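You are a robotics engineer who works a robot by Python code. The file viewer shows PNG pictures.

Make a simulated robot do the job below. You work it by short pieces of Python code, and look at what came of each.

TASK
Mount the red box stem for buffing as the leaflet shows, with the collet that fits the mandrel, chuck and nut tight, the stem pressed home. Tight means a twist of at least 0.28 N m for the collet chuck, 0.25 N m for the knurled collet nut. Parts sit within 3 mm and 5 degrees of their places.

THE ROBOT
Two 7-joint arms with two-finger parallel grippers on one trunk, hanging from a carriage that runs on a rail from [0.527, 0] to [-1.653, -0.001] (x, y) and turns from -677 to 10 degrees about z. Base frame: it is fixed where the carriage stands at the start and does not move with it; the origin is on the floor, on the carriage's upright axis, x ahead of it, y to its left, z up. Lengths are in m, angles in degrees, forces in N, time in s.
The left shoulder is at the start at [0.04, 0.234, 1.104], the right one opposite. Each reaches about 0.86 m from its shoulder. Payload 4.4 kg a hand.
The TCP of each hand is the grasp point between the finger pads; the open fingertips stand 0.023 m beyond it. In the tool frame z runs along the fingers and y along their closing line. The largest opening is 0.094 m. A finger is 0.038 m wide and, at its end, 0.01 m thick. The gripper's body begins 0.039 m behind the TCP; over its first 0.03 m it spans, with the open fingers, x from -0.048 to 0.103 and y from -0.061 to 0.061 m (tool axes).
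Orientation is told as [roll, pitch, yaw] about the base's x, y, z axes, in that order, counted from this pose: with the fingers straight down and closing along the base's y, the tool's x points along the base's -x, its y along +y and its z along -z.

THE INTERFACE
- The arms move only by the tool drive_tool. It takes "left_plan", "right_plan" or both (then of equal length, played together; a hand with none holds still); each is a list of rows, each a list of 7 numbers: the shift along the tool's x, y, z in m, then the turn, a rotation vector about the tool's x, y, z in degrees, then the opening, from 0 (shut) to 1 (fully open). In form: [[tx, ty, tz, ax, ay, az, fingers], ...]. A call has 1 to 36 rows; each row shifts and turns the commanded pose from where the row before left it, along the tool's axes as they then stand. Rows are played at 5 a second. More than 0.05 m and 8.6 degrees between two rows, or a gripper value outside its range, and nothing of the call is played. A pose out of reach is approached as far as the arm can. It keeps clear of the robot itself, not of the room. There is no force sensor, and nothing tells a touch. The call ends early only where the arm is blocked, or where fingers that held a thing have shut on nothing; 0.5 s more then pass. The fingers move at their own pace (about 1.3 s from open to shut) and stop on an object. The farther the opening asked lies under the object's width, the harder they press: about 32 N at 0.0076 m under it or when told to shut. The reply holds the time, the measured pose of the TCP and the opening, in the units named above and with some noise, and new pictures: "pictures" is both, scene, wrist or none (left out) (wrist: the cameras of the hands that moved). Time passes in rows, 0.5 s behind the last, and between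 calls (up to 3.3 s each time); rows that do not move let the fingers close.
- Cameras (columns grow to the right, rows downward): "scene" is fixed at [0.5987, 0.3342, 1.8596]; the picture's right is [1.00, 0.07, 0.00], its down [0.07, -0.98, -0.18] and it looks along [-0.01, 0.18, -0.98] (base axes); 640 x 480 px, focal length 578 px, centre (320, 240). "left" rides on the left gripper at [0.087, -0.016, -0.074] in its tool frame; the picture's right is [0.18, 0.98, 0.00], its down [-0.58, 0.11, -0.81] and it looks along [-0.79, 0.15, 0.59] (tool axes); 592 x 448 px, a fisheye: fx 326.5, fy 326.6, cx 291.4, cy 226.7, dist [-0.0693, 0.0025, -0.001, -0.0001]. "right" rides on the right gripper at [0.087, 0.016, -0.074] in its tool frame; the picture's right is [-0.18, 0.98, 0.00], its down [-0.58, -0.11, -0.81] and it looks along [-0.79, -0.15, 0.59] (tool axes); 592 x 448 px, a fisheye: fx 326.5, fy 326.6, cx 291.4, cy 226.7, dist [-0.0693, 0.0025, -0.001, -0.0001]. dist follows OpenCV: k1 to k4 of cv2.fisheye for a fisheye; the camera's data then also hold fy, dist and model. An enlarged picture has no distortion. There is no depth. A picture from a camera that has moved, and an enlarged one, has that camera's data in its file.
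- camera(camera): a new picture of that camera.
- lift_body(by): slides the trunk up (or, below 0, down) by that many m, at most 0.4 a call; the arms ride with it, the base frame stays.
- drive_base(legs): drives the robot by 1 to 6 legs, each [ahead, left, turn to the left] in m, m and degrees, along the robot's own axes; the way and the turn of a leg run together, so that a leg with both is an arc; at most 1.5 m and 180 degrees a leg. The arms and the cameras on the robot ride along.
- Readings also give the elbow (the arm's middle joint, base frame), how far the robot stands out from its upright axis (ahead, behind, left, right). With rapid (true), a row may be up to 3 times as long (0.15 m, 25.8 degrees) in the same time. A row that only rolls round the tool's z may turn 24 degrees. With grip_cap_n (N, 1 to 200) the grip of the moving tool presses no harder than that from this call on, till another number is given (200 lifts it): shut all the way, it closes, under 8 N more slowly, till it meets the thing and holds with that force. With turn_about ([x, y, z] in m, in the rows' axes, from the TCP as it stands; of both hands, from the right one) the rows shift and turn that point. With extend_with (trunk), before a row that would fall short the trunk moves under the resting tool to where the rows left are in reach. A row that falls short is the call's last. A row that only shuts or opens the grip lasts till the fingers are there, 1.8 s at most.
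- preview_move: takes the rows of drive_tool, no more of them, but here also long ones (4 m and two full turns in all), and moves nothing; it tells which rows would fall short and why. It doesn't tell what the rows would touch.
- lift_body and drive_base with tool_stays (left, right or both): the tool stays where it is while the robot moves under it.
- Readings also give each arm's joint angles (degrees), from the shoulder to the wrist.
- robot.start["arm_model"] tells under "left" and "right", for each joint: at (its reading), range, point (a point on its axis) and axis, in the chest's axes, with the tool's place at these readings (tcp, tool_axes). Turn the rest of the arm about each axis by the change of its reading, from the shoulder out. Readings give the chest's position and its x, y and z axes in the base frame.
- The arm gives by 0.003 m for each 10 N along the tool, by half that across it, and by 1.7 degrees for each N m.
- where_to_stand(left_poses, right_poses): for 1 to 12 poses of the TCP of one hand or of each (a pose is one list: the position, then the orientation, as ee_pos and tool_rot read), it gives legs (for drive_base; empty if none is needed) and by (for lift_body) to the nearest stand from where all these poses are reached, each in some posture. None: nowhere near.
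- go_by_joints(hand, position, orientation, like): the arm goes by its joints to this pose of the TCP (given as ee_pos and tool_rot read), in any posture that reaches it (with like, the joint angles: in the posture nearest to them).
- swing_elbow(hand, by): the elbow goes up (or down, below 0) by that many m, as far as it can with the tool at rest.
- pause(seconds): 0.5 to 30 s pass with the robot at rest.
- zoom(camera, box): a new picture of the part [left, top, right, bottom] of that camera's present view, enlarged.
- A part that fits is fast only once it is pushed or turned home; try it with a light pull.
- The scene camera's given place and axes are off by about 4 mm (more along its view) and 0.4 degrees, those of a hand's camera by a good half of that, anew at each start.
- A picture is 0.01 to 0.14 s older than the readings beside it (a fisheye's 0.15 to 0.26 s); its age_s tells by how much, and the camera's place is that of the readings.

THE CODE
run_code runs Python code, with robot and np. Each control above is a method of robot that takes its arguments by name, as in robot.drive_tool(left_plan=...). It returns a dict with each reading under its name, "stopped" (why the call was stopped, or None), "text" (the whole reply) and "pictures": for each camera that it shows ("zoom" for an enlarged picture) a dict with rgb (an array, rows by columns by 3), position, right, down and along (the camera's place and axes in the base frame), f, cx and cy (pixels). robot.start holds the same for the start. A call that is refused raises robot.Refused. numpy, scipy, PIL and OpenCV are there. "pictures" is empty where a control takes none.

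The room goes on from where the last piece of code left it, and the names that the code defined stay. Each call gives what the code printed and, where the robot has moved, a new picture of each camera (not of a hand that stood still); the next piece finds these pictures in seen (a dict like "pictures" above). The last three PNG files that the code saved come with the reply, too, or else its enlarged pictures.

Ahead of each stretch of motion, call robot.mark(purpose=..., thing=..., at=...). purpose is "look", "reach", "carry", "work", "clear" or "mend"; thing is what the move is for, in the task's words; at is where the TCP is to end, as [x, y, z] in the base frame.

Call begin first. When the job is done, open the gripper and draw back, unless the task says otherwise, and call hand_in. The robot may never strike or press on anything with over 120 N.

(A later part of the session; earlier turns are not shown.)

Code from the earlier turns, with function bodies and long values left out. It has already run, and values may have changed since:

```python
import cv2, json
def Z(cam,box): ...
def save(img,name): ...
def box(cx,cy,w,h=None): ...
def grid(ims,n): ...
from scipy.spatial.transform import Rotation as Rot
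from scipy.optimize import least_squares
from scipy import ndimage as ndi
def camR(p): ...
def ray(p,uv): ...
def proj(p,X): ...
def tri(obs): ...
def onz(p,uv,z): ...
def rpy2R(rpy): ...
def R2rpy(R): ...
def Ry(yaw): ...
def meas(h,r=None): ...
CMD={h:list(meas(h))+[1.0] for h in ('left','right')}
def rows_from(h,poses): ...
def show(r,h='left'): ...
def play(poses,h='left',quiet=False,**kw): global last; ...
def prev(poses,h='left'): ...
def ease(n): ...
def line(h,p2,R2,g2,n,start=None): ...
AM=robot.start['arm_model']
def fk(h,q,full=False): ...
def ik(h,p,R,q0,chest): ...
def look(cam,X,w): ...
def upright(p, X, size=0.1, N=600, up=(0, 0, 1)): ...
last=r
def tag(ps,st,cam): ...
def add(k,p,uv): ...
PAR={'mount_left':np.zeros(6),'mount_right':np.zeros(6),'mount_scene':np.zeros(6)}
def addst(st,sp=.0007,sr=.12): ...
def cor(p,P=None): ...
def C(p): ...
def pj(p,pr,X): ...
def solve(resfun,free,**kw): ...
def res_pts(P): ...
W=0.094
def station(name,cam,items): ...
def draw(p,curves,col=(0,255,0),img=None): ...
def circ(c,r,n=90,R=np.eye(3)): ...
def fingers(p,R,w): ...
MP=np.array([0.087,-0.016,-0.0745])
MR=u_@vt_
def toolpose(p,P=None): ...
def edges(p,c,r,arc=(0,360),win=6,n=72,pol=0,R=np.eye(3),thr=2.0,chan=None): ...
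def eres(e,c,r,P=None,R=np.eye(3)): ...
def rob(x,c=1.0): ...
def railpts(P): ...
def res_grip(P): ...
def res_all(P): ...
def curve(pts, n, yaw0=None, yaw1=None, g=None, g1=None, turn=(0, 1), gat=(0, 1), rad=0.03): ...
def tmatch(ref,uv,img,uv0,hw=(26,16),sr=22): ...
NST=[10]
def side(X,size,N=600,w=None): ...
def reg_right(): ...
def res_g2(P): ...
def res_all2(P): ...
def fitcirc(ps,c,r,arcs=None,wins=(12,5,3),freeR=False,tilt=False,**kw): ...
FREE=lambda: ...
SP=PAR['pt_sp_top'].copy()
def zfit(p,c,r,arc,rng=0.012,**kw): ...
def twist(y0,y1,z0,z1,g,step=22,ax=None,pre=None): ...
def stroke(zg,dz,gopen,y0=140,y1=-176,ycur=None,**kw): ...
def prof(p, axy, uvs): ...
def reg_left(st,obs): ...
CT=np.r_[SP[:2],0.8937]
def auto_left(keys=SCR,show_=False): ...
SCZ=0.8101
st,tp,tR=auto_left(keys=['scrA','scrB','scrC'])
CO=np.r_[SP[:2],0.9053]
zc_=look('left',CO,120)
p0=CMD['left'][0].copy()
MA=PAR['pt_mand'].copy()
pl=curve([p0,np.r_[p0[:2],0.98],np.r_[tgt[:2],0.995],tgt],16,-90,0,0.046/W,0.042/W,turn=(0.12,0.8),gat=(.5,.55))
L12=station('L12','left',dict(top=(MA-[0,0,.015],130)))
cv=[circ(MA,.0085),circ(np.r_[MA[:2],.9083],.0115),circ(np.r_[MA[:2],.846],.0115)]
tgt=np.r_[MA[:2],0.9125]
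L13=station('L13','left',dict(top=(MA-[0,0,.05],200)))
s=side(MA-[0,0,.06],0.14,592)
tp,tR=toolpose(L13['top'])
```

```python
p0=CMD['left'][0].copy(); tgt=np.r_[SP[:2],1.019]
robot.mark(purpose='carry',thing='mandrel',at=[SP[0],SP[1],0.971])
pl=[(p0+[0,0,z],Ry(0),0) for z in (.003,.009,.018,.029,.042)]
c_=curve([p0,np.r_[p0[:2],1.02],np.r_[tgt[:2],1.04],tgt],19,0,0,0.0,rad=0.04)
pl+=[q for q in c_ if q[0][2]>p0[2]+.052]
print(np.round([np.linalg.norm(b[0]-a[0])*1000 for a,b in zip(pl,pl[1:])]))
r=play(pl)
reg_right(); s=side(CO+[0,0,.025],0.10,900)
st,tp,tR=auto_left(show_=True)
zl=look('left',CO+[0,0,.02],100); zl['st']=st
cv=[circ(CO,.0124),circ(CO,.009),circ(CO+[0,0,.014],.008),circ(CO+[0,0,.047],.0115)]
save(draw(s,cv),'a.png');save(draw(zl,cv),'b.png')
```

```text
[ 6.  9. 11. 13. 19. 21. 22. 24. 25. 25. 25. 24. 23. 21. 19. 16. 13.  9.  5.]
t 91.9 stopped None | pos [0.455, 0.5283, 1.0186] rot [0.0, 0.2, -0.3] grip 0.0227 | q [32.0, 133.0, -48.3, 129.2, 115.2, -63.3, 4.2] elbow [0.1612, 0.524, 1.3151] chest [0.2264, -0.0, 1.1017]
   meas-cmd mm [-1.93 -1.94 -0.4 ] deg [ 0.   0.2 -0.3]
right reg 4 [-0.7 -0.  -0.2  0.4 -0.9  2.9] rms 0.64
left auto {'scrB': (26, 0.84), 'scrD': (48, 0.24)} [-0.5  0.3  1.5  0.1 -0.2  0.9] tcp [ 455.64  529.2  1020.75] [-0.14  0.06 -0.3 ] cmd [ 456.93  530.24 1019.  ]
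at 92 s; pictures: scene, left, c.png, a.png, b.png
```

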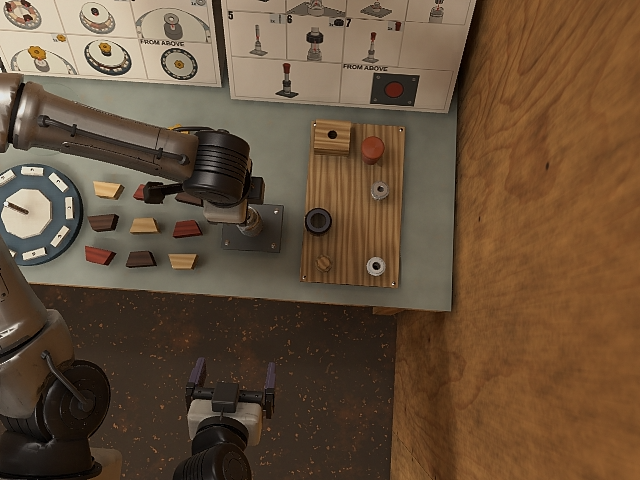

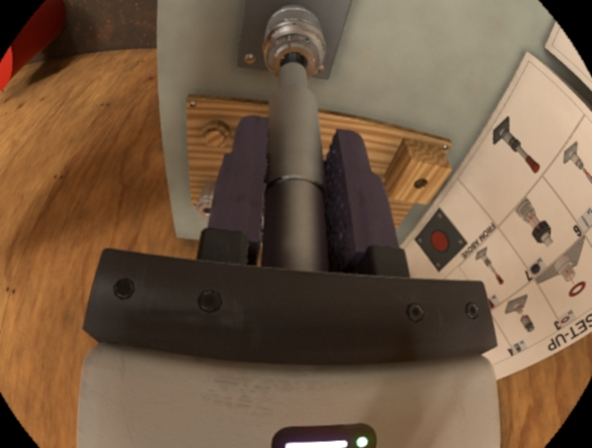

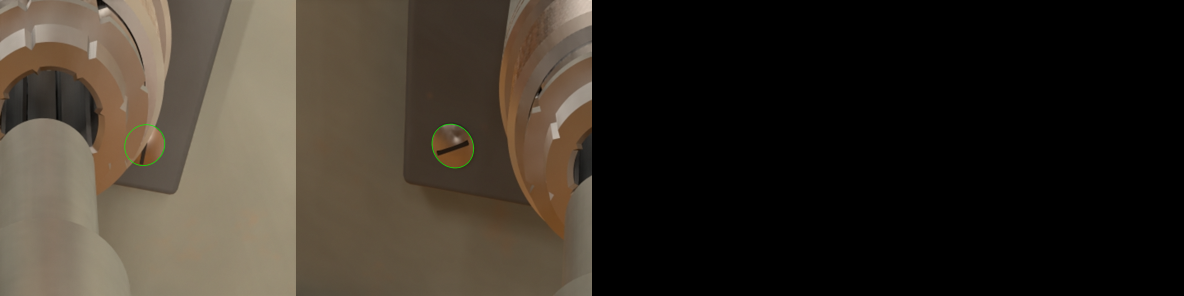

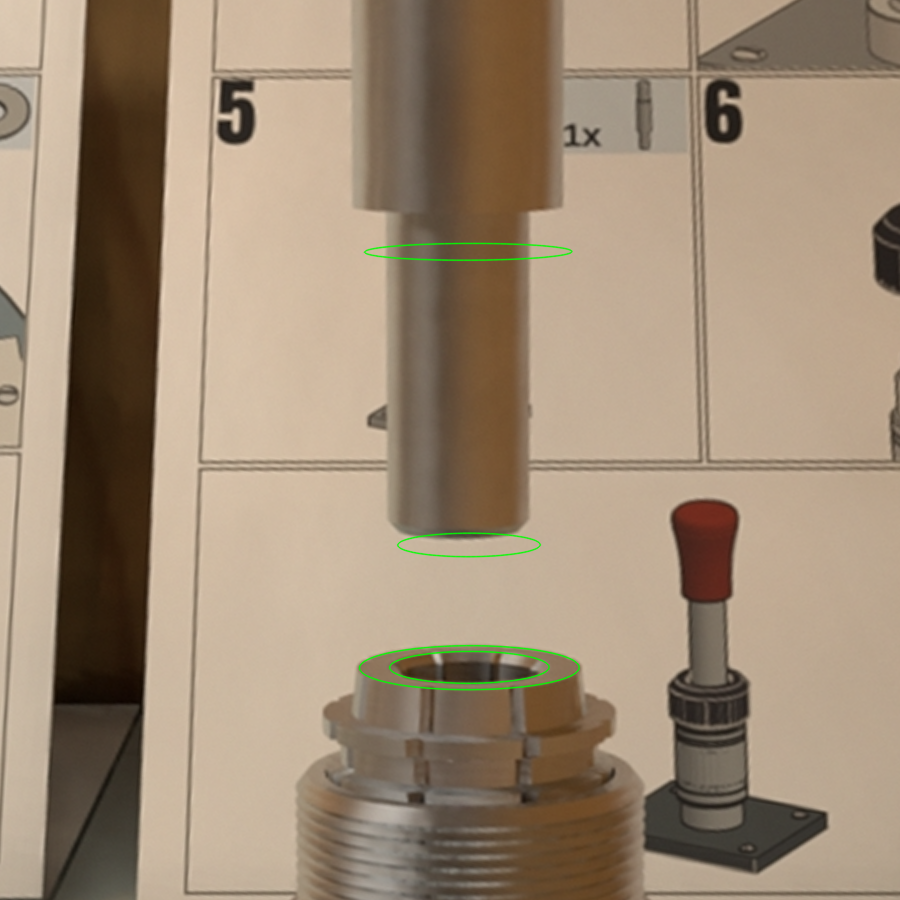

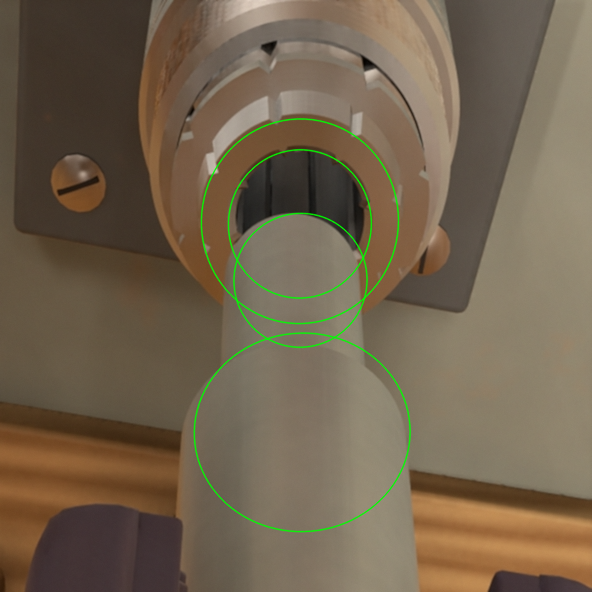

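```python
p0=CMD['left'][0].copy(); d=np.array([0.00125,0.001,0])
r=play([(p0+d+[0,0,-z],Ry(0),0) for z in (.003,.008,.0115,.013)])
reg_right(); s=side(CO+[0,0,.01],0.06,700)
st,tp,tR=auto_left(keys=['scrD'])
zl=look('left',CO+[0,0,.01],70); zl['st']=st
cv=[circ(CO,.0124),circ(CO,.009),circ(CO+[0,0,.005],.008),circ(CO+[0,0,.02],.008)]
save(grid([cv2.resize(draw(s,cv),(700,700)),cv2.resize(draw(zl,cv),(700,700))],2),'a.png')
```

```text
t 93.0 stopped None | pos [0.4579, 0.5302, 1.0046] rot [0.0, 0.2, -0.3] grip 0.0227 | q [31.3, 131.9, -49.6, 129.4, 113.4, -61.7, 4.9] elbow [0.1642, 0.5285, 1.3142] chest [0.2264, -0.0, 1.1017]
   meas-cmd mm [-0.28 -1.04 -1.4 ] deg [ 0.   0.2 -0.3]
right reg 4 [-0.7  0.3 -0.3  0.7 -1.3  2.7] rms 0.67
left auto {'scrD': (48, 0.24)} [ 0.2 -0.9  0.1 -0.8 -0.2 -0.3] tcp [ 457.    530.38 1005.85] [-0.06  0.11 -0.21] cmd [ 458.18  531.24 1006.  ]
at 93 s; pictures: scene, left, a.png
```

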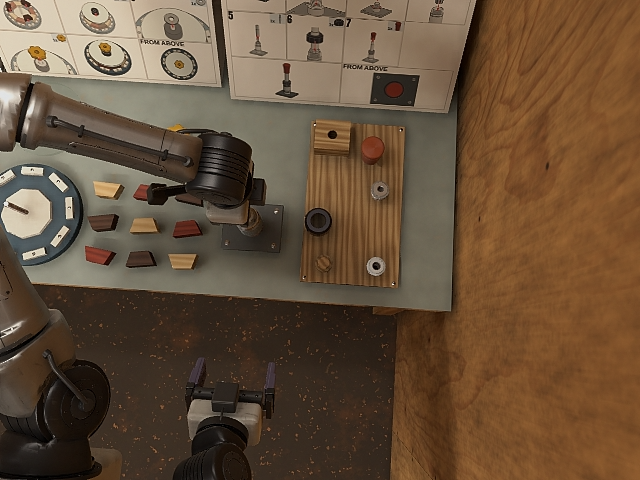

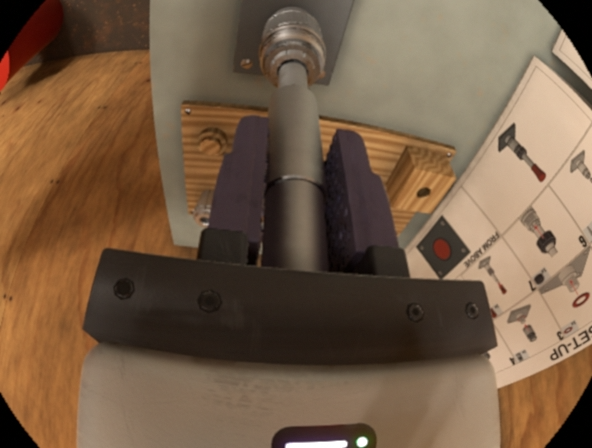

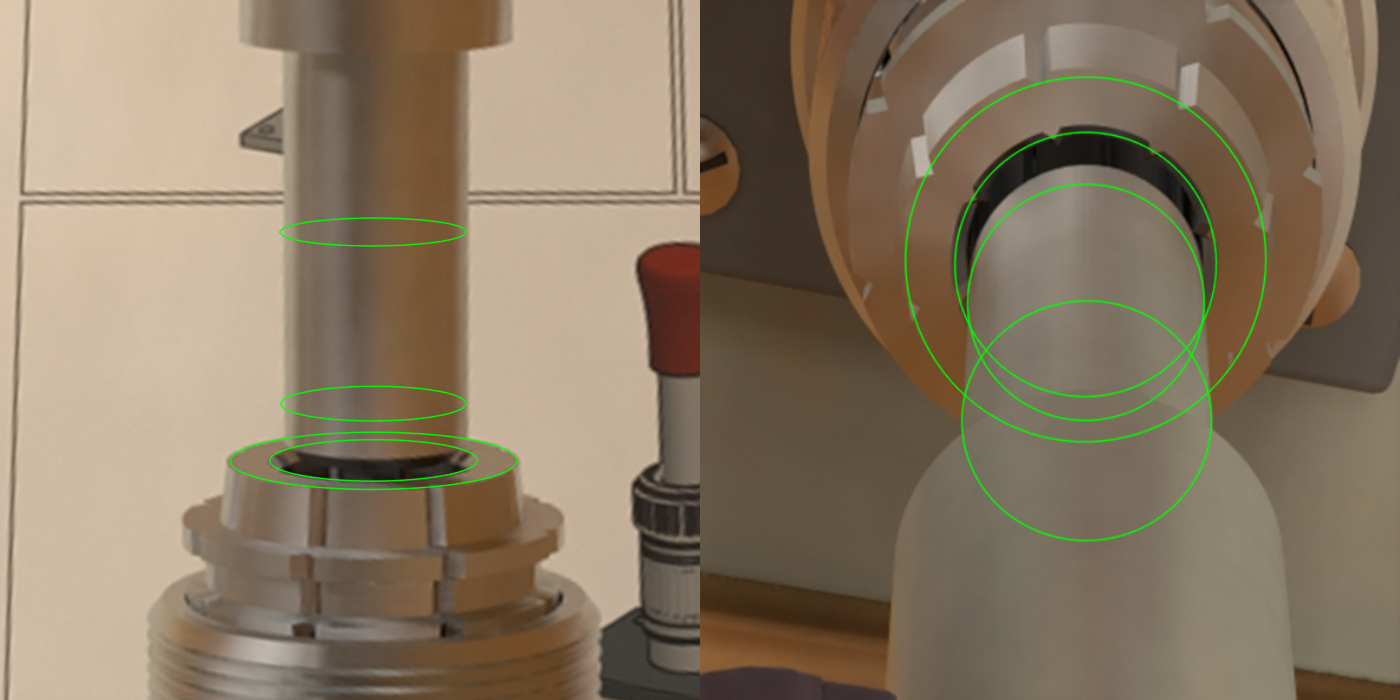

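```python
def edge_z(p,z0,z1,r=0.0098):
    # height of the strongest step along two vertical lines at x = +-r from the axis
    zs=np.arange(z0,z1,.0001); im=ndi.gaussian_filter(np.asarray(p['rgb']).astype(float),(1,1,0)); out=[]
    for sx in (-1,1):
        uv=pj(p,cor(p),np.c_[SP[0]+sx*r+0*zs,SP[1]+0*zs,zs])-.5
        v=np.stack([ndi.map_coordinates(im[...,k],[uv[:,1],uv[:,0]],order=1) for k in range(3)],-1)
        k=np.r_[np.ones(15),-np.ones(15)]; gq=np.abs(np.convolve(v.sum(1),k,'valid'))
        out.append(round(float(zs[gq.argmax()+15]*1000),1))
    return out
e0=edge_z(s,.925,.944); print(e0)
p0=CMD['left'][0].copy(); d=np.array([-0.0002,-0.0002,0])
r=play([(p0+d+[0,0,-z],Ry(0),0) for z in (.002,.0045,.007,.010)])
reg_right(); s=side(CO+[0,0,.01],0.06,700); e1=edge_z(s,.925,.944); print(e1)
if e0[1]-e1[1]>7.5:
    r=play([(p0+d+[0,0,-z],Ry(0),0) for z in (.014,.020,.026,.032,.036,.0385,.040)])
    reg_right(); s=side(CO+[0,0,.01],0.06,700)
save(s['rgb'],'a.png')
```

```text
[934.9, 941.2]
t 94.2 stopped None | pos [0.4561, 0.5307, 0.995] rot [0.0, 0.1, -0.3] grip 0.0227 | q [30.9, 131.2, -50.7, 129.8, 111.9, -60.4, 5.7] elbow [0.1669, 0.5305, 1.3094] chest [0.2264, -0.0, 1.1017]
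   meas-cmd mm [-1.88 -0.34 -1.  ] deg [ 0.   0.1 -0.3]
right reg 4 [-0.8  0.3 -0.2  0.5 -1.4  2.8] rms 0.71
[930.7, 930.8]
t 95.7 stopped None | pos [0.4569, 0.5312, 0.9713] rot [0.0, 0.2, -0.3] grip 0.0227 | q [29.4, 129.0, -53.1, 130.3, 108.1, -57.3, 7.9] elbow [0.1775, 0.5418, 1.298] chest [0.2265, 0.0004, 1.102]
   meas-cmd mm [-1.08  0.16  5.3 ] deg [ 0.   0.2 -0.3]
right reg 4 [-0.7  0.3 -0.2  0.8 -1.3  3. ] rms 0.64
at 96 s; pictures: scene, left, a.png
```

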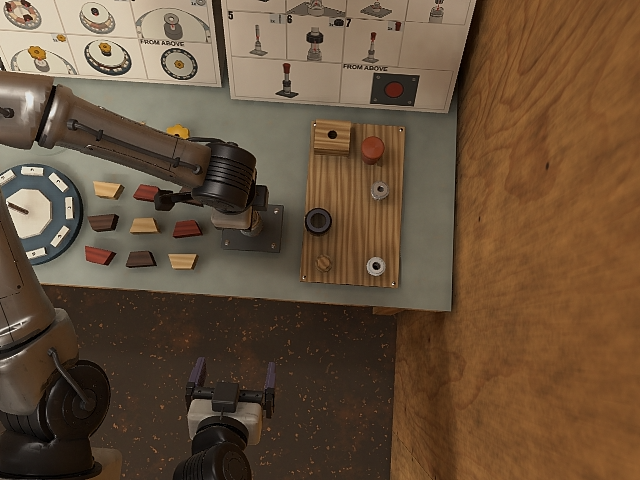

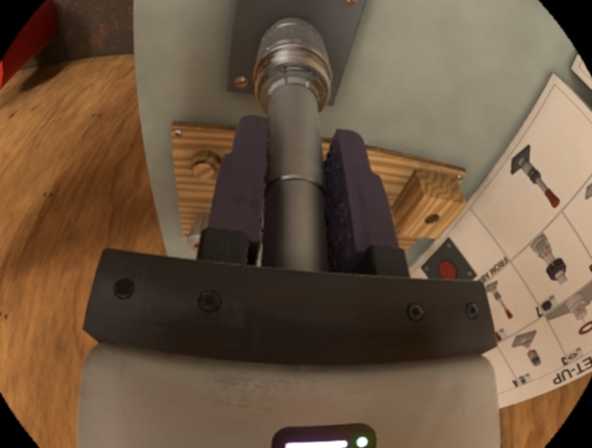

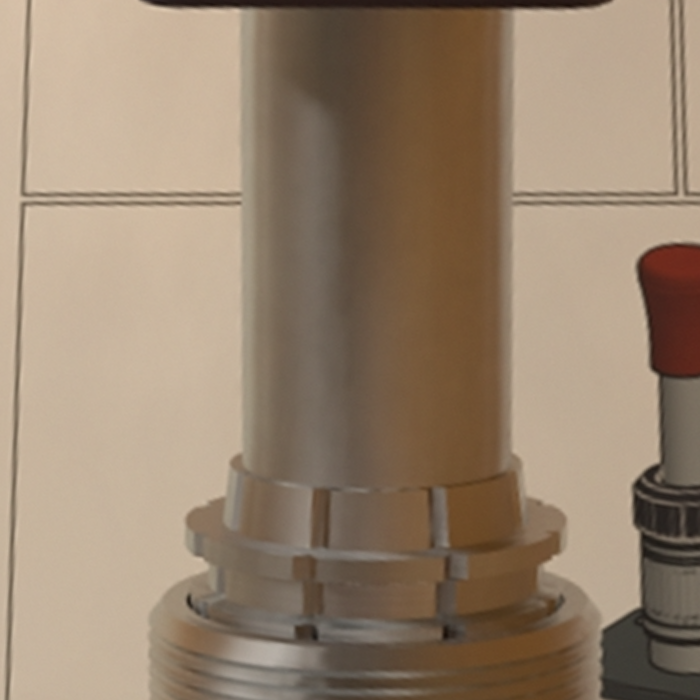

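```python
st,tp,tR=auto_left(keys=['scrD'])
s=side([0.43,0.53,1.0],0.20,1000)
cv=[tp+np.array([[x,0,-.1],[x,0,.03]])@tR.T for x in (-.05,0,.05,.1)]+[tp+np.array([[-.06,0,z],[.13,0,z]])@tR.T for z in (0,-.05,-.1)]
im=(255*(s['rgb']/255.)**0.6).astype(np.uint8)
save(draw(s,cv,img=im),'a.png')
z=Z('scene',[120,120,280,240]); save(z['rgb'],'b.png')
```

```text
left auto {'scrD': (48, 0.22)} [-0.9  0.9 -0.8  0.7  1.   0.3] tcp [456.84 530.34 969.92] [-0.01  0.27 -0.3 ] cmd [457.98 531.04 966.  ]
at 96 s; pictures: a.png, b.png
```

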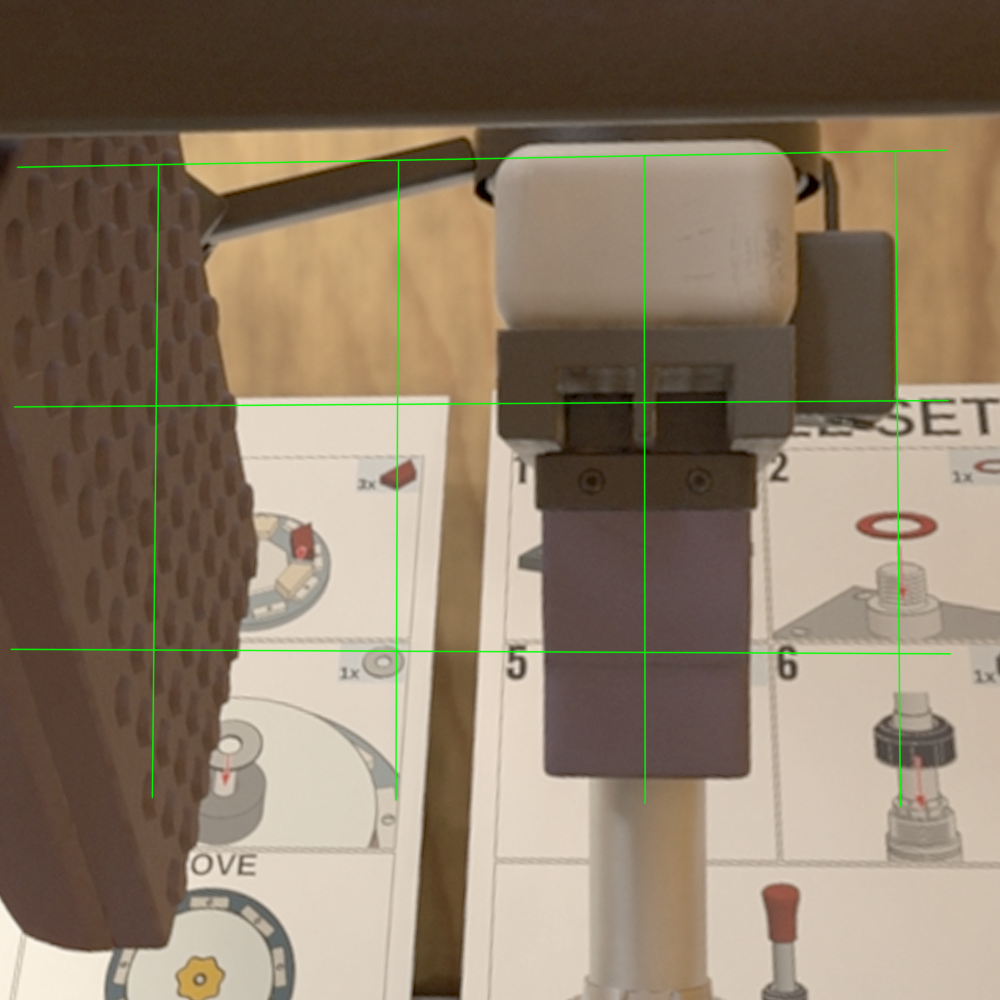

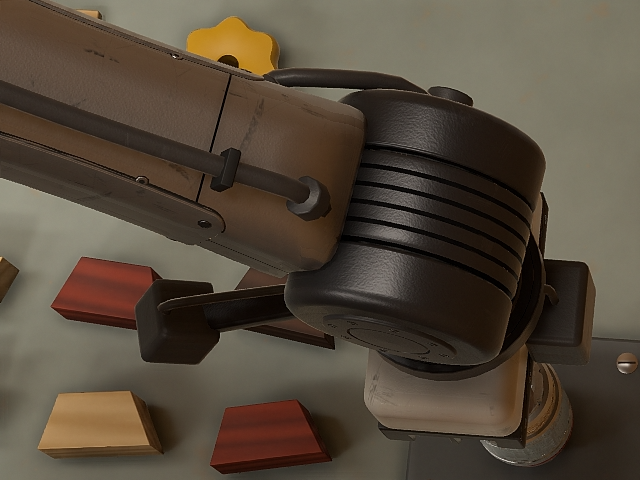

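```python
def Rt(psi,th): return rpy2R([0,th,psi])
chest=np.array(last['chest position'])
lo,hi=np.array(AM['left']['range']).T
def ik_sw(p,R,q0,q2,ch):
    def f(q):
        a,b=fk('left',q); return np.r_[(a+ch-p)*1000,Rot.from_matrix(b@R.T).as_rotvec(degrees=True)*5,(q[1]-q2)*1.]
    s_=least_squares(f,q0,max_nfev=40); return s_.x,np.linalg.norm(s_.fun)
def gpt(th,back=0.005,up=0.0):
    # point on the nut's axis (tool frame), level with the fingers' lower corner + up
    t=np.radians(th); u=np.array([np.sin(t),0,-np.cos(t)]); n=np.array([-np.cos(t),0,-np.sin(t)])
    return np.array([-.019,0,.023])+back*n+up*u
qn=np.array(last['left_joint angles'])
for th in (58,):
  for q2 in (100,125):
    print('th',th,'q2',q2)
    Gp=gpt(th); X=np.r_[SP[:2],0.887]
    q=qn.copy()
    for t_ in np.linspace(0,th,5): q,e=ik_sw(X-Rt(0,t_)@Gp,Rt(0,t_),q,q2,chest)
    res={}
    for sgn in (1,-1):
        qq=q.copy()
        for psi in range(0,sgn*200,sgn*15):
            qq,e=ik_sw(X-Rt(psi,th)@Gp,Rt(psi,th),qq,q2,chest); res[psi]=(qq.copy(),e)
    for psi in sorted(res):
        qq,e=res[psi]; print(psi,np.round(qq).astype(int),round(e,1),'OK' if np.all((qq>lo)&(qq<hi)) else np.where(~((qq>lo)&(qq<hi)))[0]+1,np.round(fk('left',qq,True)[2][3]+chest,2))
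```

```text
th 58 q2 100
-195 [  28  128  -90  130 -111  -31    9] 28.6 OK [0.17 0.55 1.29]
-180 [ 25 128 -90 137 -77 -34 -15] 29.0 OK [0.18 0.55 1.29]
-165 [ 28 127 -90 143 -47 -41 -36] 27.8 OK [0.17 0.55 1.28]
-150 [ 34 124 -90 148 -23 -54 -50] 24.4 [4] [0.17 0.56 1.25]
-135 [ 42 118 -90 151  -6 -71 -56] 18.8 [4] [0.17 0.58 1.21]
-120 [ 50 111 -90 152   8 -89 -56] 11.7 [4] [0.18 0.6  1.17]
-105 [  57  104  -90  151   19 -105  -51] 4.6 [4] [0.21 0.61 1.14]
-90 [  30  100  -61  147   35 -114  -36] 0.0 [4] [0.26 0.61 1.14]
-75 [  -2  100  -27  141   52 -118  -22] 0.0 [6] [0.3  0.61 1.15]
-60 [ -17  100  -10  135   66 -121  -12] 0.0 [6] [0.31 0.6  1.15]
-45 [ -25  100   -1  128   78 -122   -3] 0.0 [6] [0.32 0.6  1.15]
-30 [ -27  100    3  122   90 -122    6] 0.0 [6] [0.32 0.6  1.15]
-15 [ -26  100    1  115  101 -120   14] 0.0 [6] [0.32 0.6  1.15]
0 [ -20  100   -5  110  111 -118   21] 0.0 [6] [0.32 0.6  1.15]
15 [ -11  100  -16  105  120 -114   28] 0.0 OK [0.31 0.61 1.15]
30 [   4  100  -31  102  128 -110   35] 0.0 OK [0.29 0.61 1.15]
45 [  27  100  -53  100  135 -106   42] 0.0 OK [0.27 0.61 1.15]
60 [  69  101  -90   99  138 -104   54] 1.4 OK [0.23 0.61 1.12]
75 [ 66 106 -90 100 145 -94  59] 5.8 OK [0.2  0.6  1.13]
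90 [ 62 110 -90 102 152 -83  62] 10.5 OK [0.18 0.6  1.15]
105 [ 57 115 -90 106 160 -70  63] 15.3 OK [0.16 0.59 1.17]
120 [ 50 120 -90 111 171 -57  61] 19.8 [5] [0.15 0.58 1.2 ]
135 [ 42 123 -90 117 188 -44  52] 23.8 [5] [0.15 0.56 1.24]
150 [ 34 126 -90 123 214 -35  35] 26.8 [5] [0.16 0.55 1.27]
165 [ 28 128 -90 130 249 -31   9] 28.6 [5] [0.17 0.55 1.29]
180 [ 25 128 -90 137 283 -34 -15] 29.0 [5] [0.18 0.55 1.29]
195 [ 28 127 -90 143 313 -41 -36] 27.8 [5] [0.17 0.55 1.28]
th 58 q2 125
-195 [  28  129  -90  131 -112  -31   10] 4.1 OK [0.17 0.55 1.29]
-180 [ 26 129 -90 137 -78 -33 -14] 4.5 OK [0.17 0.54 1.29]
-165 [ 28 128 -90 143 -48 -40 -35] 3.3 OK [0.17 0.55 1.29]
-150 [ 34 125 -90 148 -24 -52 -49] 0.1 [4] [0.16 0.56 1.26]
-135 [ -1 125 -64 152 -13 -74 -29] 0.0 [4] [0.28 0.56 1.29]
-120 [-13 125 -48 152   6 -84 -22] 0.0 [4] [0.33 0.55 1.29]
-105 [-20 125 -35 151  26 -89 -15] 0.0 [4] [0.36 0.55 1.28]
-90 [-25 125 -24 147  45 -92 -10] 0.0 [4] [0.38 0.55 1.28]
-75 [-28 125 -17 141  62 -94  -6] 0.0 OK [0.39 0.55 1.27]
-60 [-30 125 -13 135  76 -94  -2] 0.0 OK [0.4  0.55 1.27]
-45 [-31 125 -11 128  89 -94   1] 0.0 OK [0.4  0.54 1.27]
-30 [-32 125 -11 122 101 -94   3] 0.0 OK [0.4  0.54 1.26]
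-15 [-32 125 -13 115 113 -93   5] 0.0 OK [0.4  0.55 1.26]
0 [-32 125 -16 110 124 -92   7] 0.0 OK [0.4  0.55 1.26]
15 [-31 125 -20 105 135 -91   9] 0.0 OK [0.4  0.55 1.26]
30 [-30 125 -26 102 147 -89  12] 0.0 OK [0.39 0.55 1.26]
45 [-28 125 -32 100 158 -87  14] 0.0 OK [0.38 0.55 1.27]
60 [-25 125 -39  99 169 -84  16] 0.0 [5] [0.37 0.55 1.27]
75 [-21 125 -46 100 180 -80  18] 0.0 [5] [0.36 0.55 1.28]
90 [-16 125 -54 103 190 -76  20] 0.0 [5] [0.34 0.56 1.28]
105 [ -9 125 -62 107 199 -69  23] 0.0 [5] [0.31 0.56 1.29]
120 [  1 125 -70 112 206 -61  26] 0.0 [5] [0.27 0.56 1.29]
135 [ 21 125 -82 118 206 -48  35] 0.0 [5] [0.2  0.56 1.28]
150 [ 34 127 -90 124 214 -35  35] 2.2 [5] [0.15 0.55 1.27]
165 [ 28 129 -90 131 248 -31  10] 4.1 [5] [0.17 0.55 1.29]
180 [ 26 129 -90 137 282 -33 -14] 4.5 [5] [0.17 0.54 1.29]
195 [ 28 128 -90 143 312 -40 -35] 3.3 [5] [0.17 0.55 1.29]
at 96 s; pictures: none, as the robot has not moved
```

```python
def boxpts(x,y,z,st=.004):
    g_=[np.linspace(a,b,max(2,int(abs(b-a)/st)+1)) for a,b in (x,y,z)]
    P=np.stack(np.meshgrid(*g_),-1).reshape(-1,3)
    m=np.zeros(len(P),bool)
    for k,(a,b) in enumerate((x,y,z)): m|=np.isclose(P[:,k],a)|np.isclose(P[:,k],b)
    return P[m]
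BODY={'rail':boxpts((-.028,.028),(-.055,.055),(-.1,-.039)),'blk':boxpts((-.049,-.026),(-.02,.02),(-.083,-.044)),'flange':boxpts((-.036,.036),(-.036,.036),(-.125,-.1)),'drum':boxpts((-.045,.045),(-.045,.045),(-.205,-.125),.006),
 'cam':MP+boxpts((-.016,.016),(-.016,.016),(-.03,.003))@MR.T}
def hand_pts(w):
    d=dict(BODY)
    d['fing']=np.vstack([boxpts((-.019,.019),(sg*w/2,sg*(w/2+.01)),(0.002,.023),.002) for sg in(1,-1)]+[boxpts((-.02,.02),(sg*w/2,sg*(w/2+.0155)),(-.039,0.002),.003) for sg in(1,-1)])
    return d
OBS={'chuck':('c',SP[:2],.022,.8,.894),'mandrel':('c',SP[:2],.0115,.8,1.004),'nut':('c',PAR['pt_nut'][:2],.025,.8,.834),'c1':('c',PAR['pt_c1'][:2],.0165,.8,.85),'c3':('c',PAR['pt_c3'][:2],.0165,.8,.85),'stem':('c',np.array([.679,.683]),.0215,.8,.877),'stand':('c',PAR['pt_peg'][:2],.016,.8,.824),
 'block':('b',(.562,.675,.8),(.626,.739,.846)),'board':('b',(.552,.435,.7),(.733,.746,.8092)),'plate':('b',(.40,.486,.7),(.512,.574,.8092)),'table':('b',(-1,.4,.5),(.84,1,.80)),'wall':('b',(.835,-1,0),(1,2,2)),'leaflet':('b',(-1,.785,0),(1,2,1.1)),'righthand':('b',(.41,.1,.93),(.54,.295,1.15))}
def sdist(o,P):
    if o[0]=='c':
        a=np.linalg.norm(P[:,:2]-o[1],axis=1)-o[2]; b=np.maximum(o[3]-P[:,2],P[:,2]-o[4]); q=np.c_[a,b]
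    else: q=np.maximum(np.array(o[1])-P,P-np.array(o[2]))
    return (np.linalg.norm(np.maximum(q,0),axis=1)+np.minimum(q.max(1),0)).min()
def clear(poses,lim=.03):
    best={}
    for i,(p,R,g) in enumerate(poses):
        for hn,P in hand_pts(max(g*W,WHELD[0]) if g==0 else g*W).items():
            Pw=p+P@R.T
            for on,o in OBS.items():
                d=sdist(o,Pw)
                if d<best.get(on,(lim,))[0]: best[on]=(d,hn,i)
    print({k:(round(float(v[0])*1000,1),v[1],v[2]) for k,v in best.items()})
WHELD=[.05]
from scipy.spatial.transform import Slerp
def curveR(pts,n,R0,R1,g,g1=None,turn=(0,1),gat=(0,1),rad=.03):
    c=curve(pts,n,0,0,g,g1,gat=gat,rad=rad); rv=Rot.from_matrix(R1@R0.T).as_rotvec(); out=[]
    i0,i1=int(round(turn[0]*n)),int(round(turn[1]*n)); a=np.r_[np.zeros(i0),ease(i1-i0),np.ones(n-i1)]
    return [(p,Rot.from_rotvec(rv*ai).as_matrix()@R0,g_) for (p,_,g_),ai in zip(c,a)]
def steps(pl):
    rw=np.array(rows_from('left',pl)); print('rows',len(rw),'max mm',round(np.linalg.norm(rw[:,:3],axis=1).max()*1000,1),'max deg',round(np.linalg.norm(rw[:,3:6],axis=1).max(),2))
TH=58; Gp=gpt(TH,0.007); NU=PAR['pt_nut'].copy()
def gpose(xy,z,psi,g): R=Rt(psi,TH); return (np.r_[xy,z]-R@Gp,R,g)
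p0=CMD['left'][0]+[0,0,.003]
hov=gpose(NU[:2],0.845,90,.066/W)
plN=curveR([p0,np.r_[p0[:2],1.055],[0.56,0.56,1.04],hov[0]+[0,0,.06],hov[0]],24,Ry(0),hov[1],.04/W,.066/W,turn=(.2,.82),gat=(.35,.4),rad=.04)
steps(plN); clear(plN); prev(plN)
seq=plN[::3]+[hov,gpose(NU[:2],0.811,90,.7),gpose(NU[:2],1.02,90,.7),gpose(SP[:2],1.02,90,.7),gpose(SP[:2],.89,90,.7)]+[gpose(SP[:2],.89,a,.7) for a in range(70,-100,-20)]+[gpose(SP[:2],.89,a,.7) for a in range(-70,120,20)]
print(len(seq)); prev(seq)
```

```text
rows 24 max mm 19.6 max deg 8.12
{'mandrel': (7.5, 'rail', 0), 'nut': (14.0, 'fing', 23)}
every row is in reach
32
left hand would fall short: row 22 (row 22: joint 4 at its end (1 is at the shoulder); short by 0.002 m and 8.0 degrees; another posture of the arm reaches the last pose; with extend_with the robot looks for a place from which the rows are in reach)
at 96 s; pictures: scene
```

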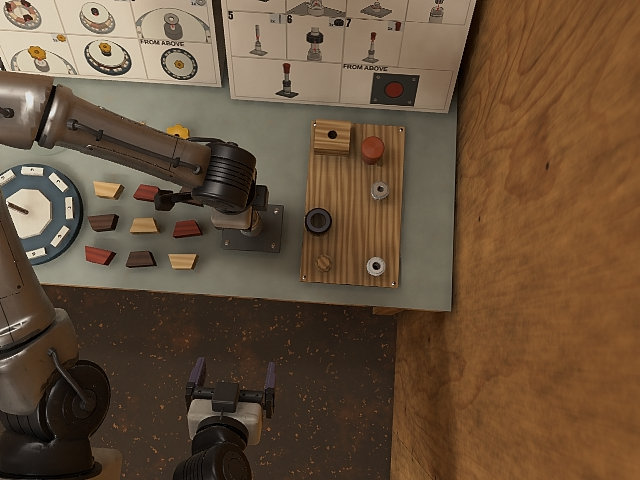

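```python
seq=plN[::3]+[hov,gpose(NU[:2],0.811,90,.7),gpose(NU[:2],1.02,90,.7),gpose(SP[:2],1.02,90,.7),gpose(SP[:2],.89,90,.7)]+[gpose(SP[:2],.89,a,.7) for a in range(70,-80,-20)]+[gpose(SP[:2],.89,a,.7) for a in range(-50,120,20)]
print(len(seq)); prev(seq)
clear([gpose(NU[:2],0.8115,90,.066/W)])
clear([gpose(SP[:2],.88,a,.066/W) for a in range(90,-80,-10)],.06)
```

```text
30
every row is in reach
{'nut': (8.0, 'fing', 0), 'board': (2.3, 'fing', 0), 'table': (11.5, 'fing', 0), 'block': (21.9, 'drum', 0), 'plate': (22.6, 'fing', 0)}
{'chuck': (11.0, 'fing', 4), 'mandrel': (9.3, 'rail', 6), 'leaflet': (49.9, 'drum', 1), 'righthand': (31.8, 'drum', 16)}
at 96 s; pictures: scene
```

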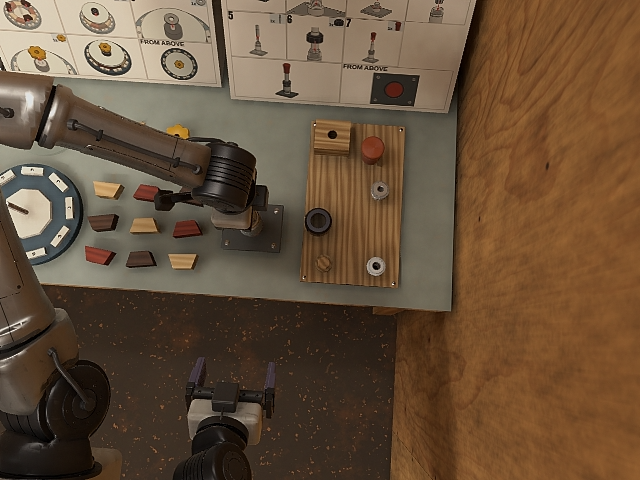

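```python
robot.mark(purpose='clear',thing='mandrel',at=[SP[0],SP[1],1.05])
r=play([(p0,Ry(0),0),(p0,Ry(0),.04/W)],quiet=True)
robot.mark(purpose='reach',thing='knurled collet nut',at=gpose(NU[:2],0.8115,90,0)[0].tolist())
r=play(plN)
st,tp,tR=auto_left(keys=['scrB','scrD'],show_=True)
zl=look('left',NU,170); zl['st']=st
reg_right(); s=side(NU+[0,0,.015],0.12,592)
cv=[circ(NU,.021),circ(NU,.0137),circ(NU-[0,0,.0055],.025)]
save(grid([draw(s,cv+fingers(tp,tR,.066)),draw(zl,cv)],2),'a.png')
print('axis pt',tp+tR@Gp)
```

```text
t 101.8 stopped None | pos [0.5779, 0.5451, 0.8716] rot [-0.3, 58.1, 89.9] grip 0.0664 | q [-0.5, 92.4, -27.4, 83.3, 154.1, -82.5, 62.2] elbow [0.2939, 0.6102, 1.1026] chest [0.2269, 0.0004, 1.1034]
   meas-cmd mm [-1.36 -2.39 -1.7 ] deg [-0.1  -0.16  0.15]
left auto {} [0. 0. 0. 0. 0. 0.] tcp [579.44 546.53 871.72] [-0.29 58.08 89.86] cmd [579.26 547.49 873.3 ]
right reg 4 [-1.3  0.1  0.1  0.4 -1.4  1.8] rms 0.88
axis pt [0.5795 0.544  0.8434]
at 102 s; pictures: scene, left, c.png, a.png
```

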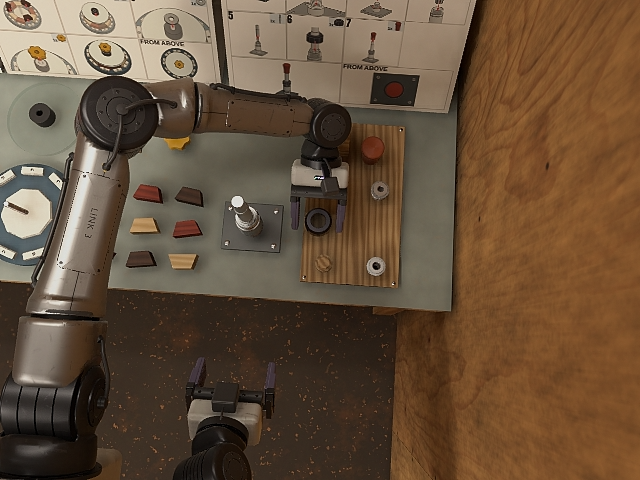

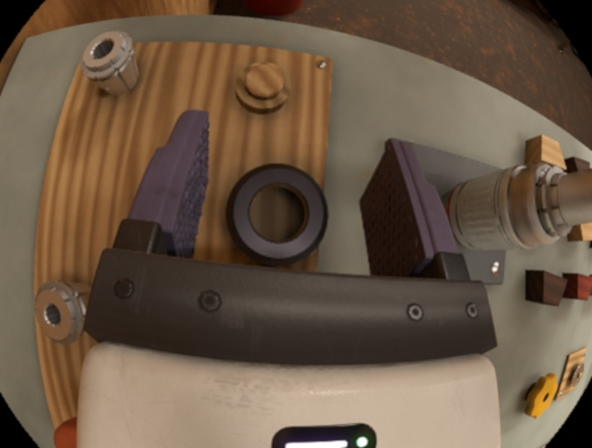

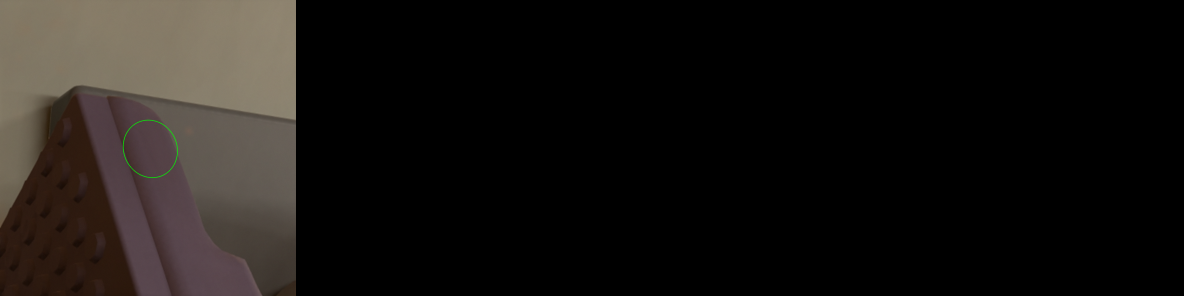

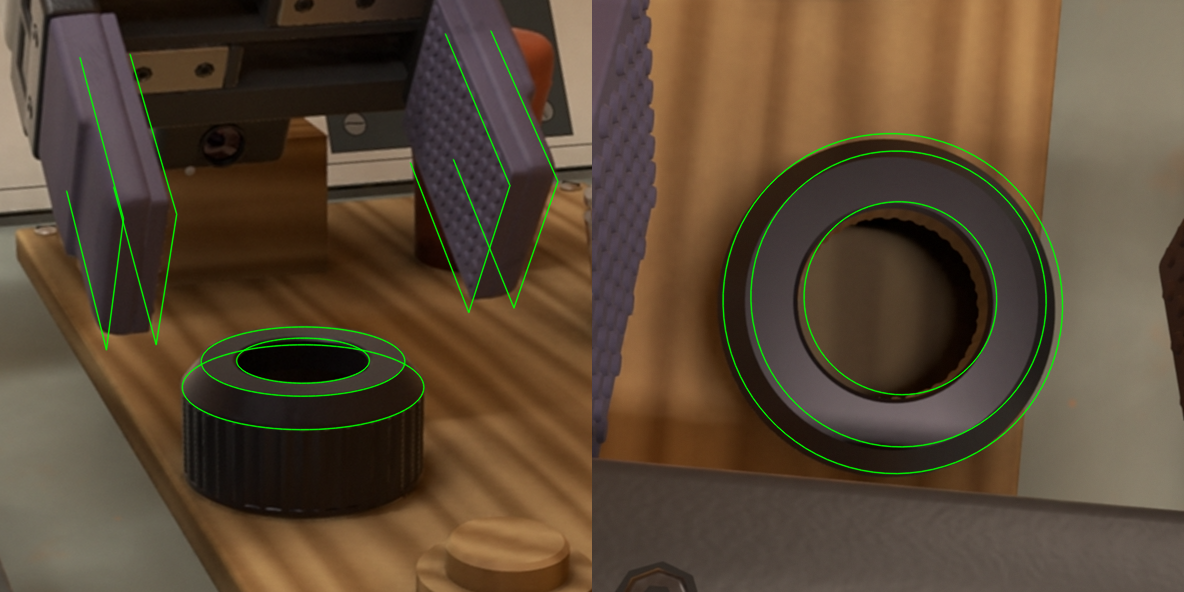

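```python
def reg_circ(st,items,wins=(16,8,4,3)):
    for win in wins:
        E=[(edges(p,c,r_,win=win*kw.get('wm',1),**{k:v for k,v in kw.items() if k!='wm'}),c,r_) for p,c,r_,kw in items]
        sd,so=solve(lambda P:np.concatenate([rob(eres(e,c,r_,P),max(1,win/6))*.3 for e,c,r_ in E]),['st_'+st])
    tp,tR=toolpose(items[0][0])
    print('left circ',[(len(e['ph']),round(float(np.median(np.abs(eres(e,c,r_)))),2)) for e,c,r_ in E],np.round(PAR['st_'+st]*1000,1),'tcp',np.round(tp*1000,2),np.round(R2rpy(tR),2),'cmd',np.round(CMD['left'][0]*1000,2))
    return tp,tR
zb=look('left',PAR['pt_scrB'],50); zb['st']=st
SK=dict(chan=(-1,0,.5),thr=1.,wm=2)
scen=lambda k:np.r_[PAR['pt_'+k][:2],SCZ]
tp,tR=reg_circ(st,[(zl,NU-[0,0,.0055],.025,dict(pol=1)),(zl,NU,.021,dict(pol=-1)),(zb,scen('scrB'),.005,SK)])
print('axis pt',tp+tR@Gp)
save(grid([draw(s,cv+fingers(tp,tR,.066)),draw(zl,cv),draw(zb,[circ(scen('scrB'),.005)])],3),'a.png')
```

```text
left circ [(72, 0.26), (66, 0.21), (7, 2.02)] [-0.7 -0.6  1.3 -0.2  0.8  0.1] tcp [578.7  545.9  873.02] [-0.21 58.1  89.93] cmd [579.26 547.49 873.3 ]
axis pt [0.5788 0.5434 0.8447]
at 102 s; pictures: a.png
```

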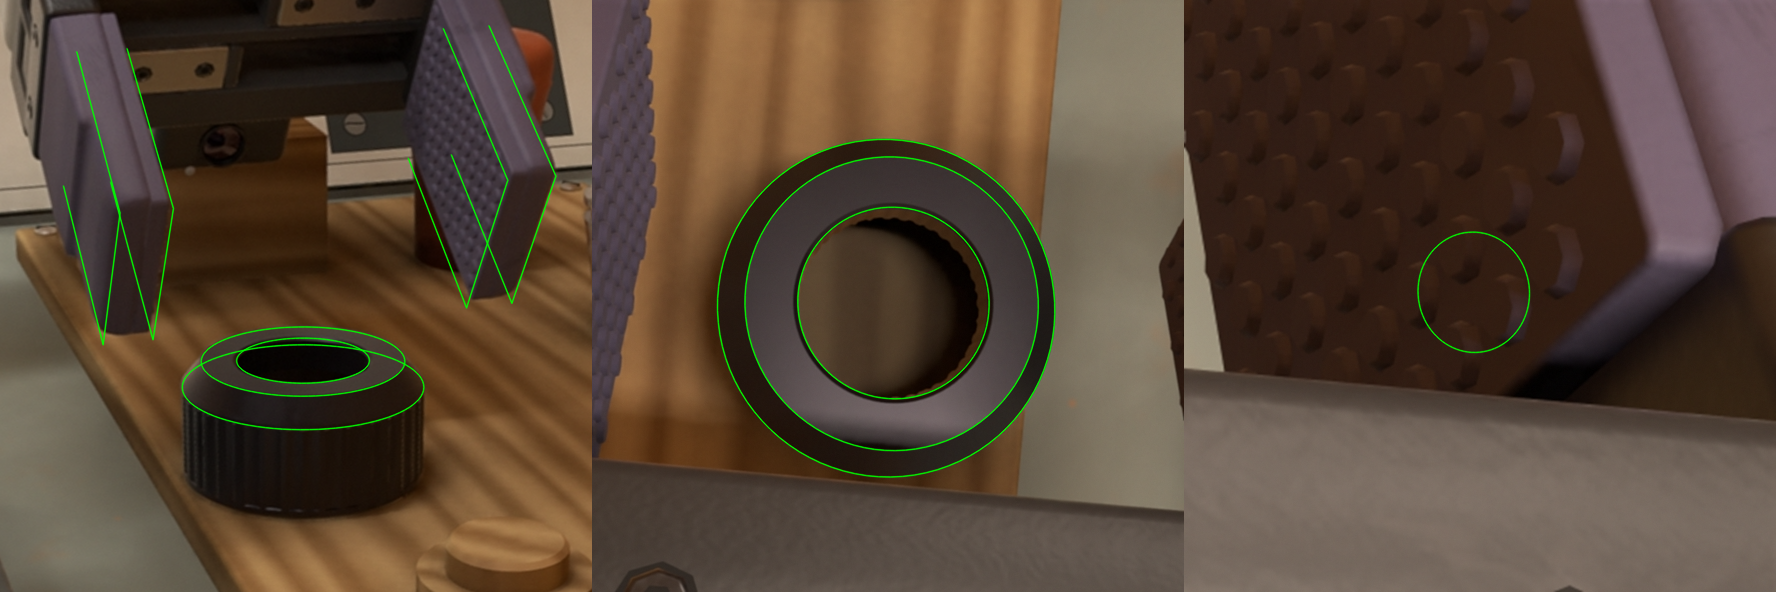

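```python
CMD['left'][0]=tp.copy()
gp=gpose(NU[:2],0.8115,90,.064/W)
r=play(curveR([tp,gp[0]],6,gp[1],gp[1],gp[2])+[(gp[0],gp[1],0.0)],grip_cap_n=200)
def newleft():
    NST[0]+=1; st='L%d'%(100+NST[0]); addst(st,.0012,.12); return st
def lk(st,X,w):
    z=look('left',X,w); z['st']=st; return z
st=newleft(); zl=lk(st,NU,190)
reg_right(); s=side(NU-[0,0,.005],0.10,592)
tp,tR=reg_circ(st,[(zl,NU,.021,dict(pol=-1,arc=(150,390)))])
print('axis pt',tp+tR@Gp)
save(grid([draw(s,cv+fingers(tp,tR,.05)),draw(zl,cv)],2),'a.png')
```

```text
t 104.4 stopped None | pos [0.58, 0.5482, 0.8398] rot [-0.3, 58.1, 89.7] grip 0.0496 | q [0.5, 86.9, -26.6, 80.2, 148.8, -83.7, 62.7] elbow [0.298, 0.6086, 1.0714] chest [0.2269, 0.0005, 1.1034]
   meas-cmd mm [ 0.74  0.71 -0.  ] deg [-0.1  -0.16 -0.05]
right reg 4 [-1.2 -0.3  0.2  0.3 -0.9  1.7] rms 1.01
left circ [(51, 0.26)] [-0.1 -1.  -2.2 -0.2 -0.2  0. ] tcp [579.11 547.63 838.07] [-0.33 58.1  89.6 ] cmd [579.26 547.49 839.8 ]
axis pt [0.5792 0.5451 0.8098]
at 104 s; pictures: scene, left, a.png
```

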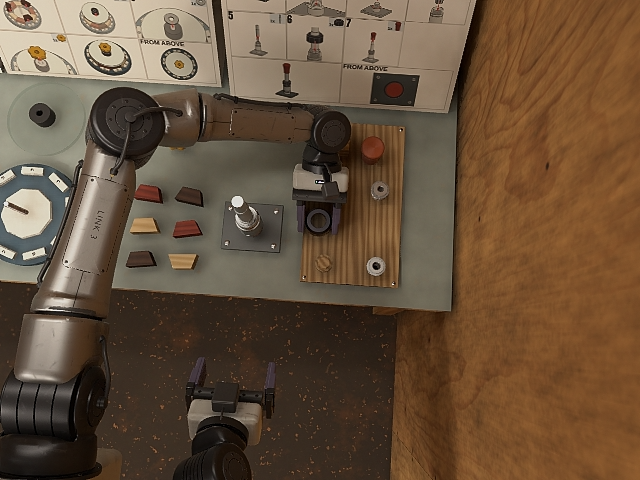

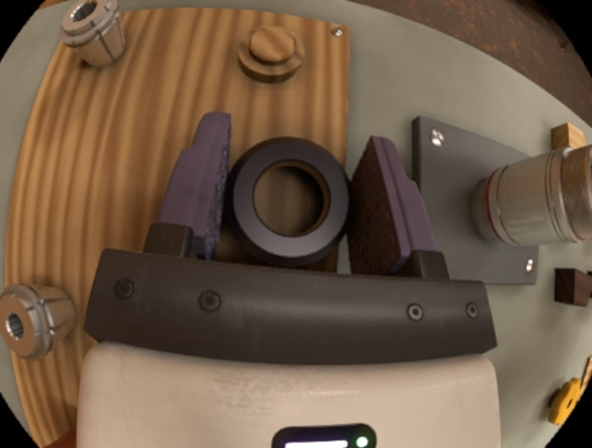

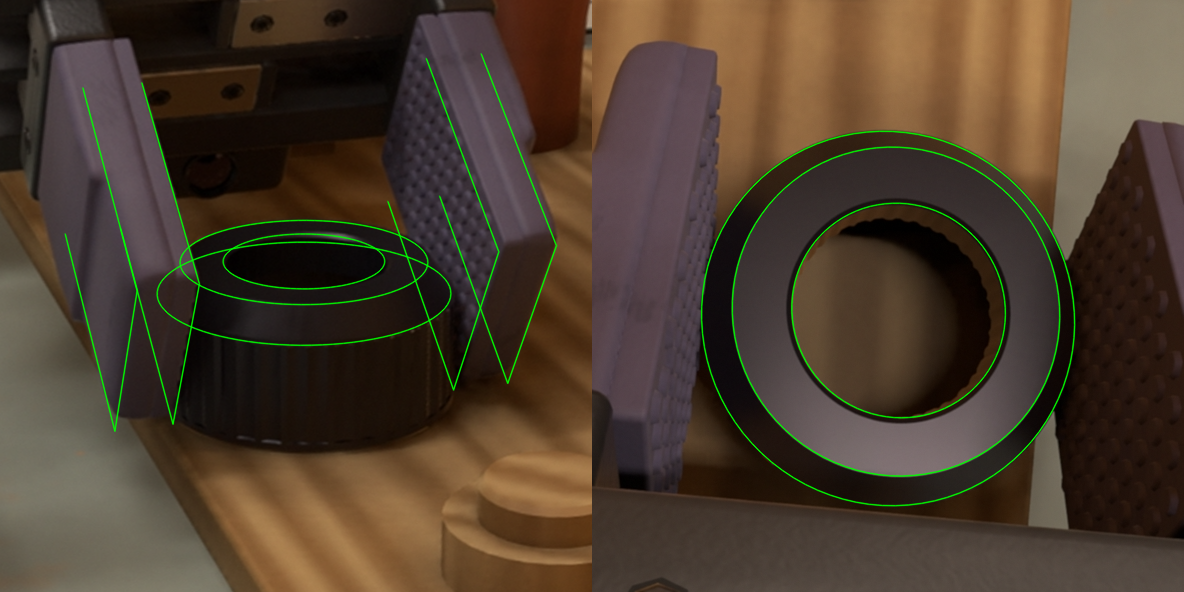

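```python
OBS.pop('nut')
p0=CMD['left'][0].copy(); hp=gpose(SP[:2],1.016,90,0.0)
pl=curveR([p0,np.r_[p0[:2],1.03],[0.52,0.54,1.068],hp[0]+[0,0,.022],hp[0]],19,hp[1],hp[1],0.0,rad=.04)
steps(pl);clear(pl);prev(pl)
print([np.round([np.linalg.norm((p+R@Gp)[:2]-SP[:2]),(p+R@Gp)[2]],3).tolist() for p,R,g in pl[8:]])
robot.mark(purpose='carry',thing='knurled collet nut',at=gpose(SP[:2],0.89,90,0)[0].tolist())
r=play(pl)
MT=np.r_[SP[:2],1.0039]
st=newleft(); zl=lk(st,MT+[0,0,.03],190)
reg_right(); s=side(MT+[0,0,.01],0.09,700)
tp,tR=toolpose(zl); ap=tp+tR@Gp; print('axis pt',ap)
cv=[circ(MT,.0085),circ(ap+[0,0,.024],.021),circ(ap+[0,0,.0185],.025)]
save(grid([draw(s,cv),cv2.resize(draw(zl,cv),(700,700))],2),'a.png')
```

```text
rows 19 max mm 24.8 max deg 0.0
{'board': (7.2, 'fing', 0), 'table': (16.4, 'fing', 0), 'block': (26.8, 'drum', 0), 'mandrel': (18.8, 'fing', 18)}
every row is in reach
[[0.123, 0.965], [0.119, 0.99], [0.106, 1.01], [0.087, 1.025], [0.066, 1.034], [0.046, 1.038], [0.027, 1.039], [0.011, 1.036], [0.001, 1.03], [0.0, 1.021], [0.0, 1.016]]
t 108.5 stopped None | pos [0.4572, 0.5339, 1.0437] rot [-0.4, 58.1, 89.5] grip 0.0496 | q [46.6, 119.9, -65.1, 105.1, 162.3, -90.7, 67.6] elbow [0.1585, 0.573, 1.2239] chest [0.2268, 0.0003, 1.1034]
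   meas-cmd mm [ 0.27  1.22 -0.6 ] deg [-0.1  -0.21 -0.16]
right reg 4 [-1.1 -0.1  0.3  0.2 -1.3  1.7] rms 0.9
axis pt [0.4564 0.531  1.0162]
at 109 s; pictures: scene, left, a.png
```

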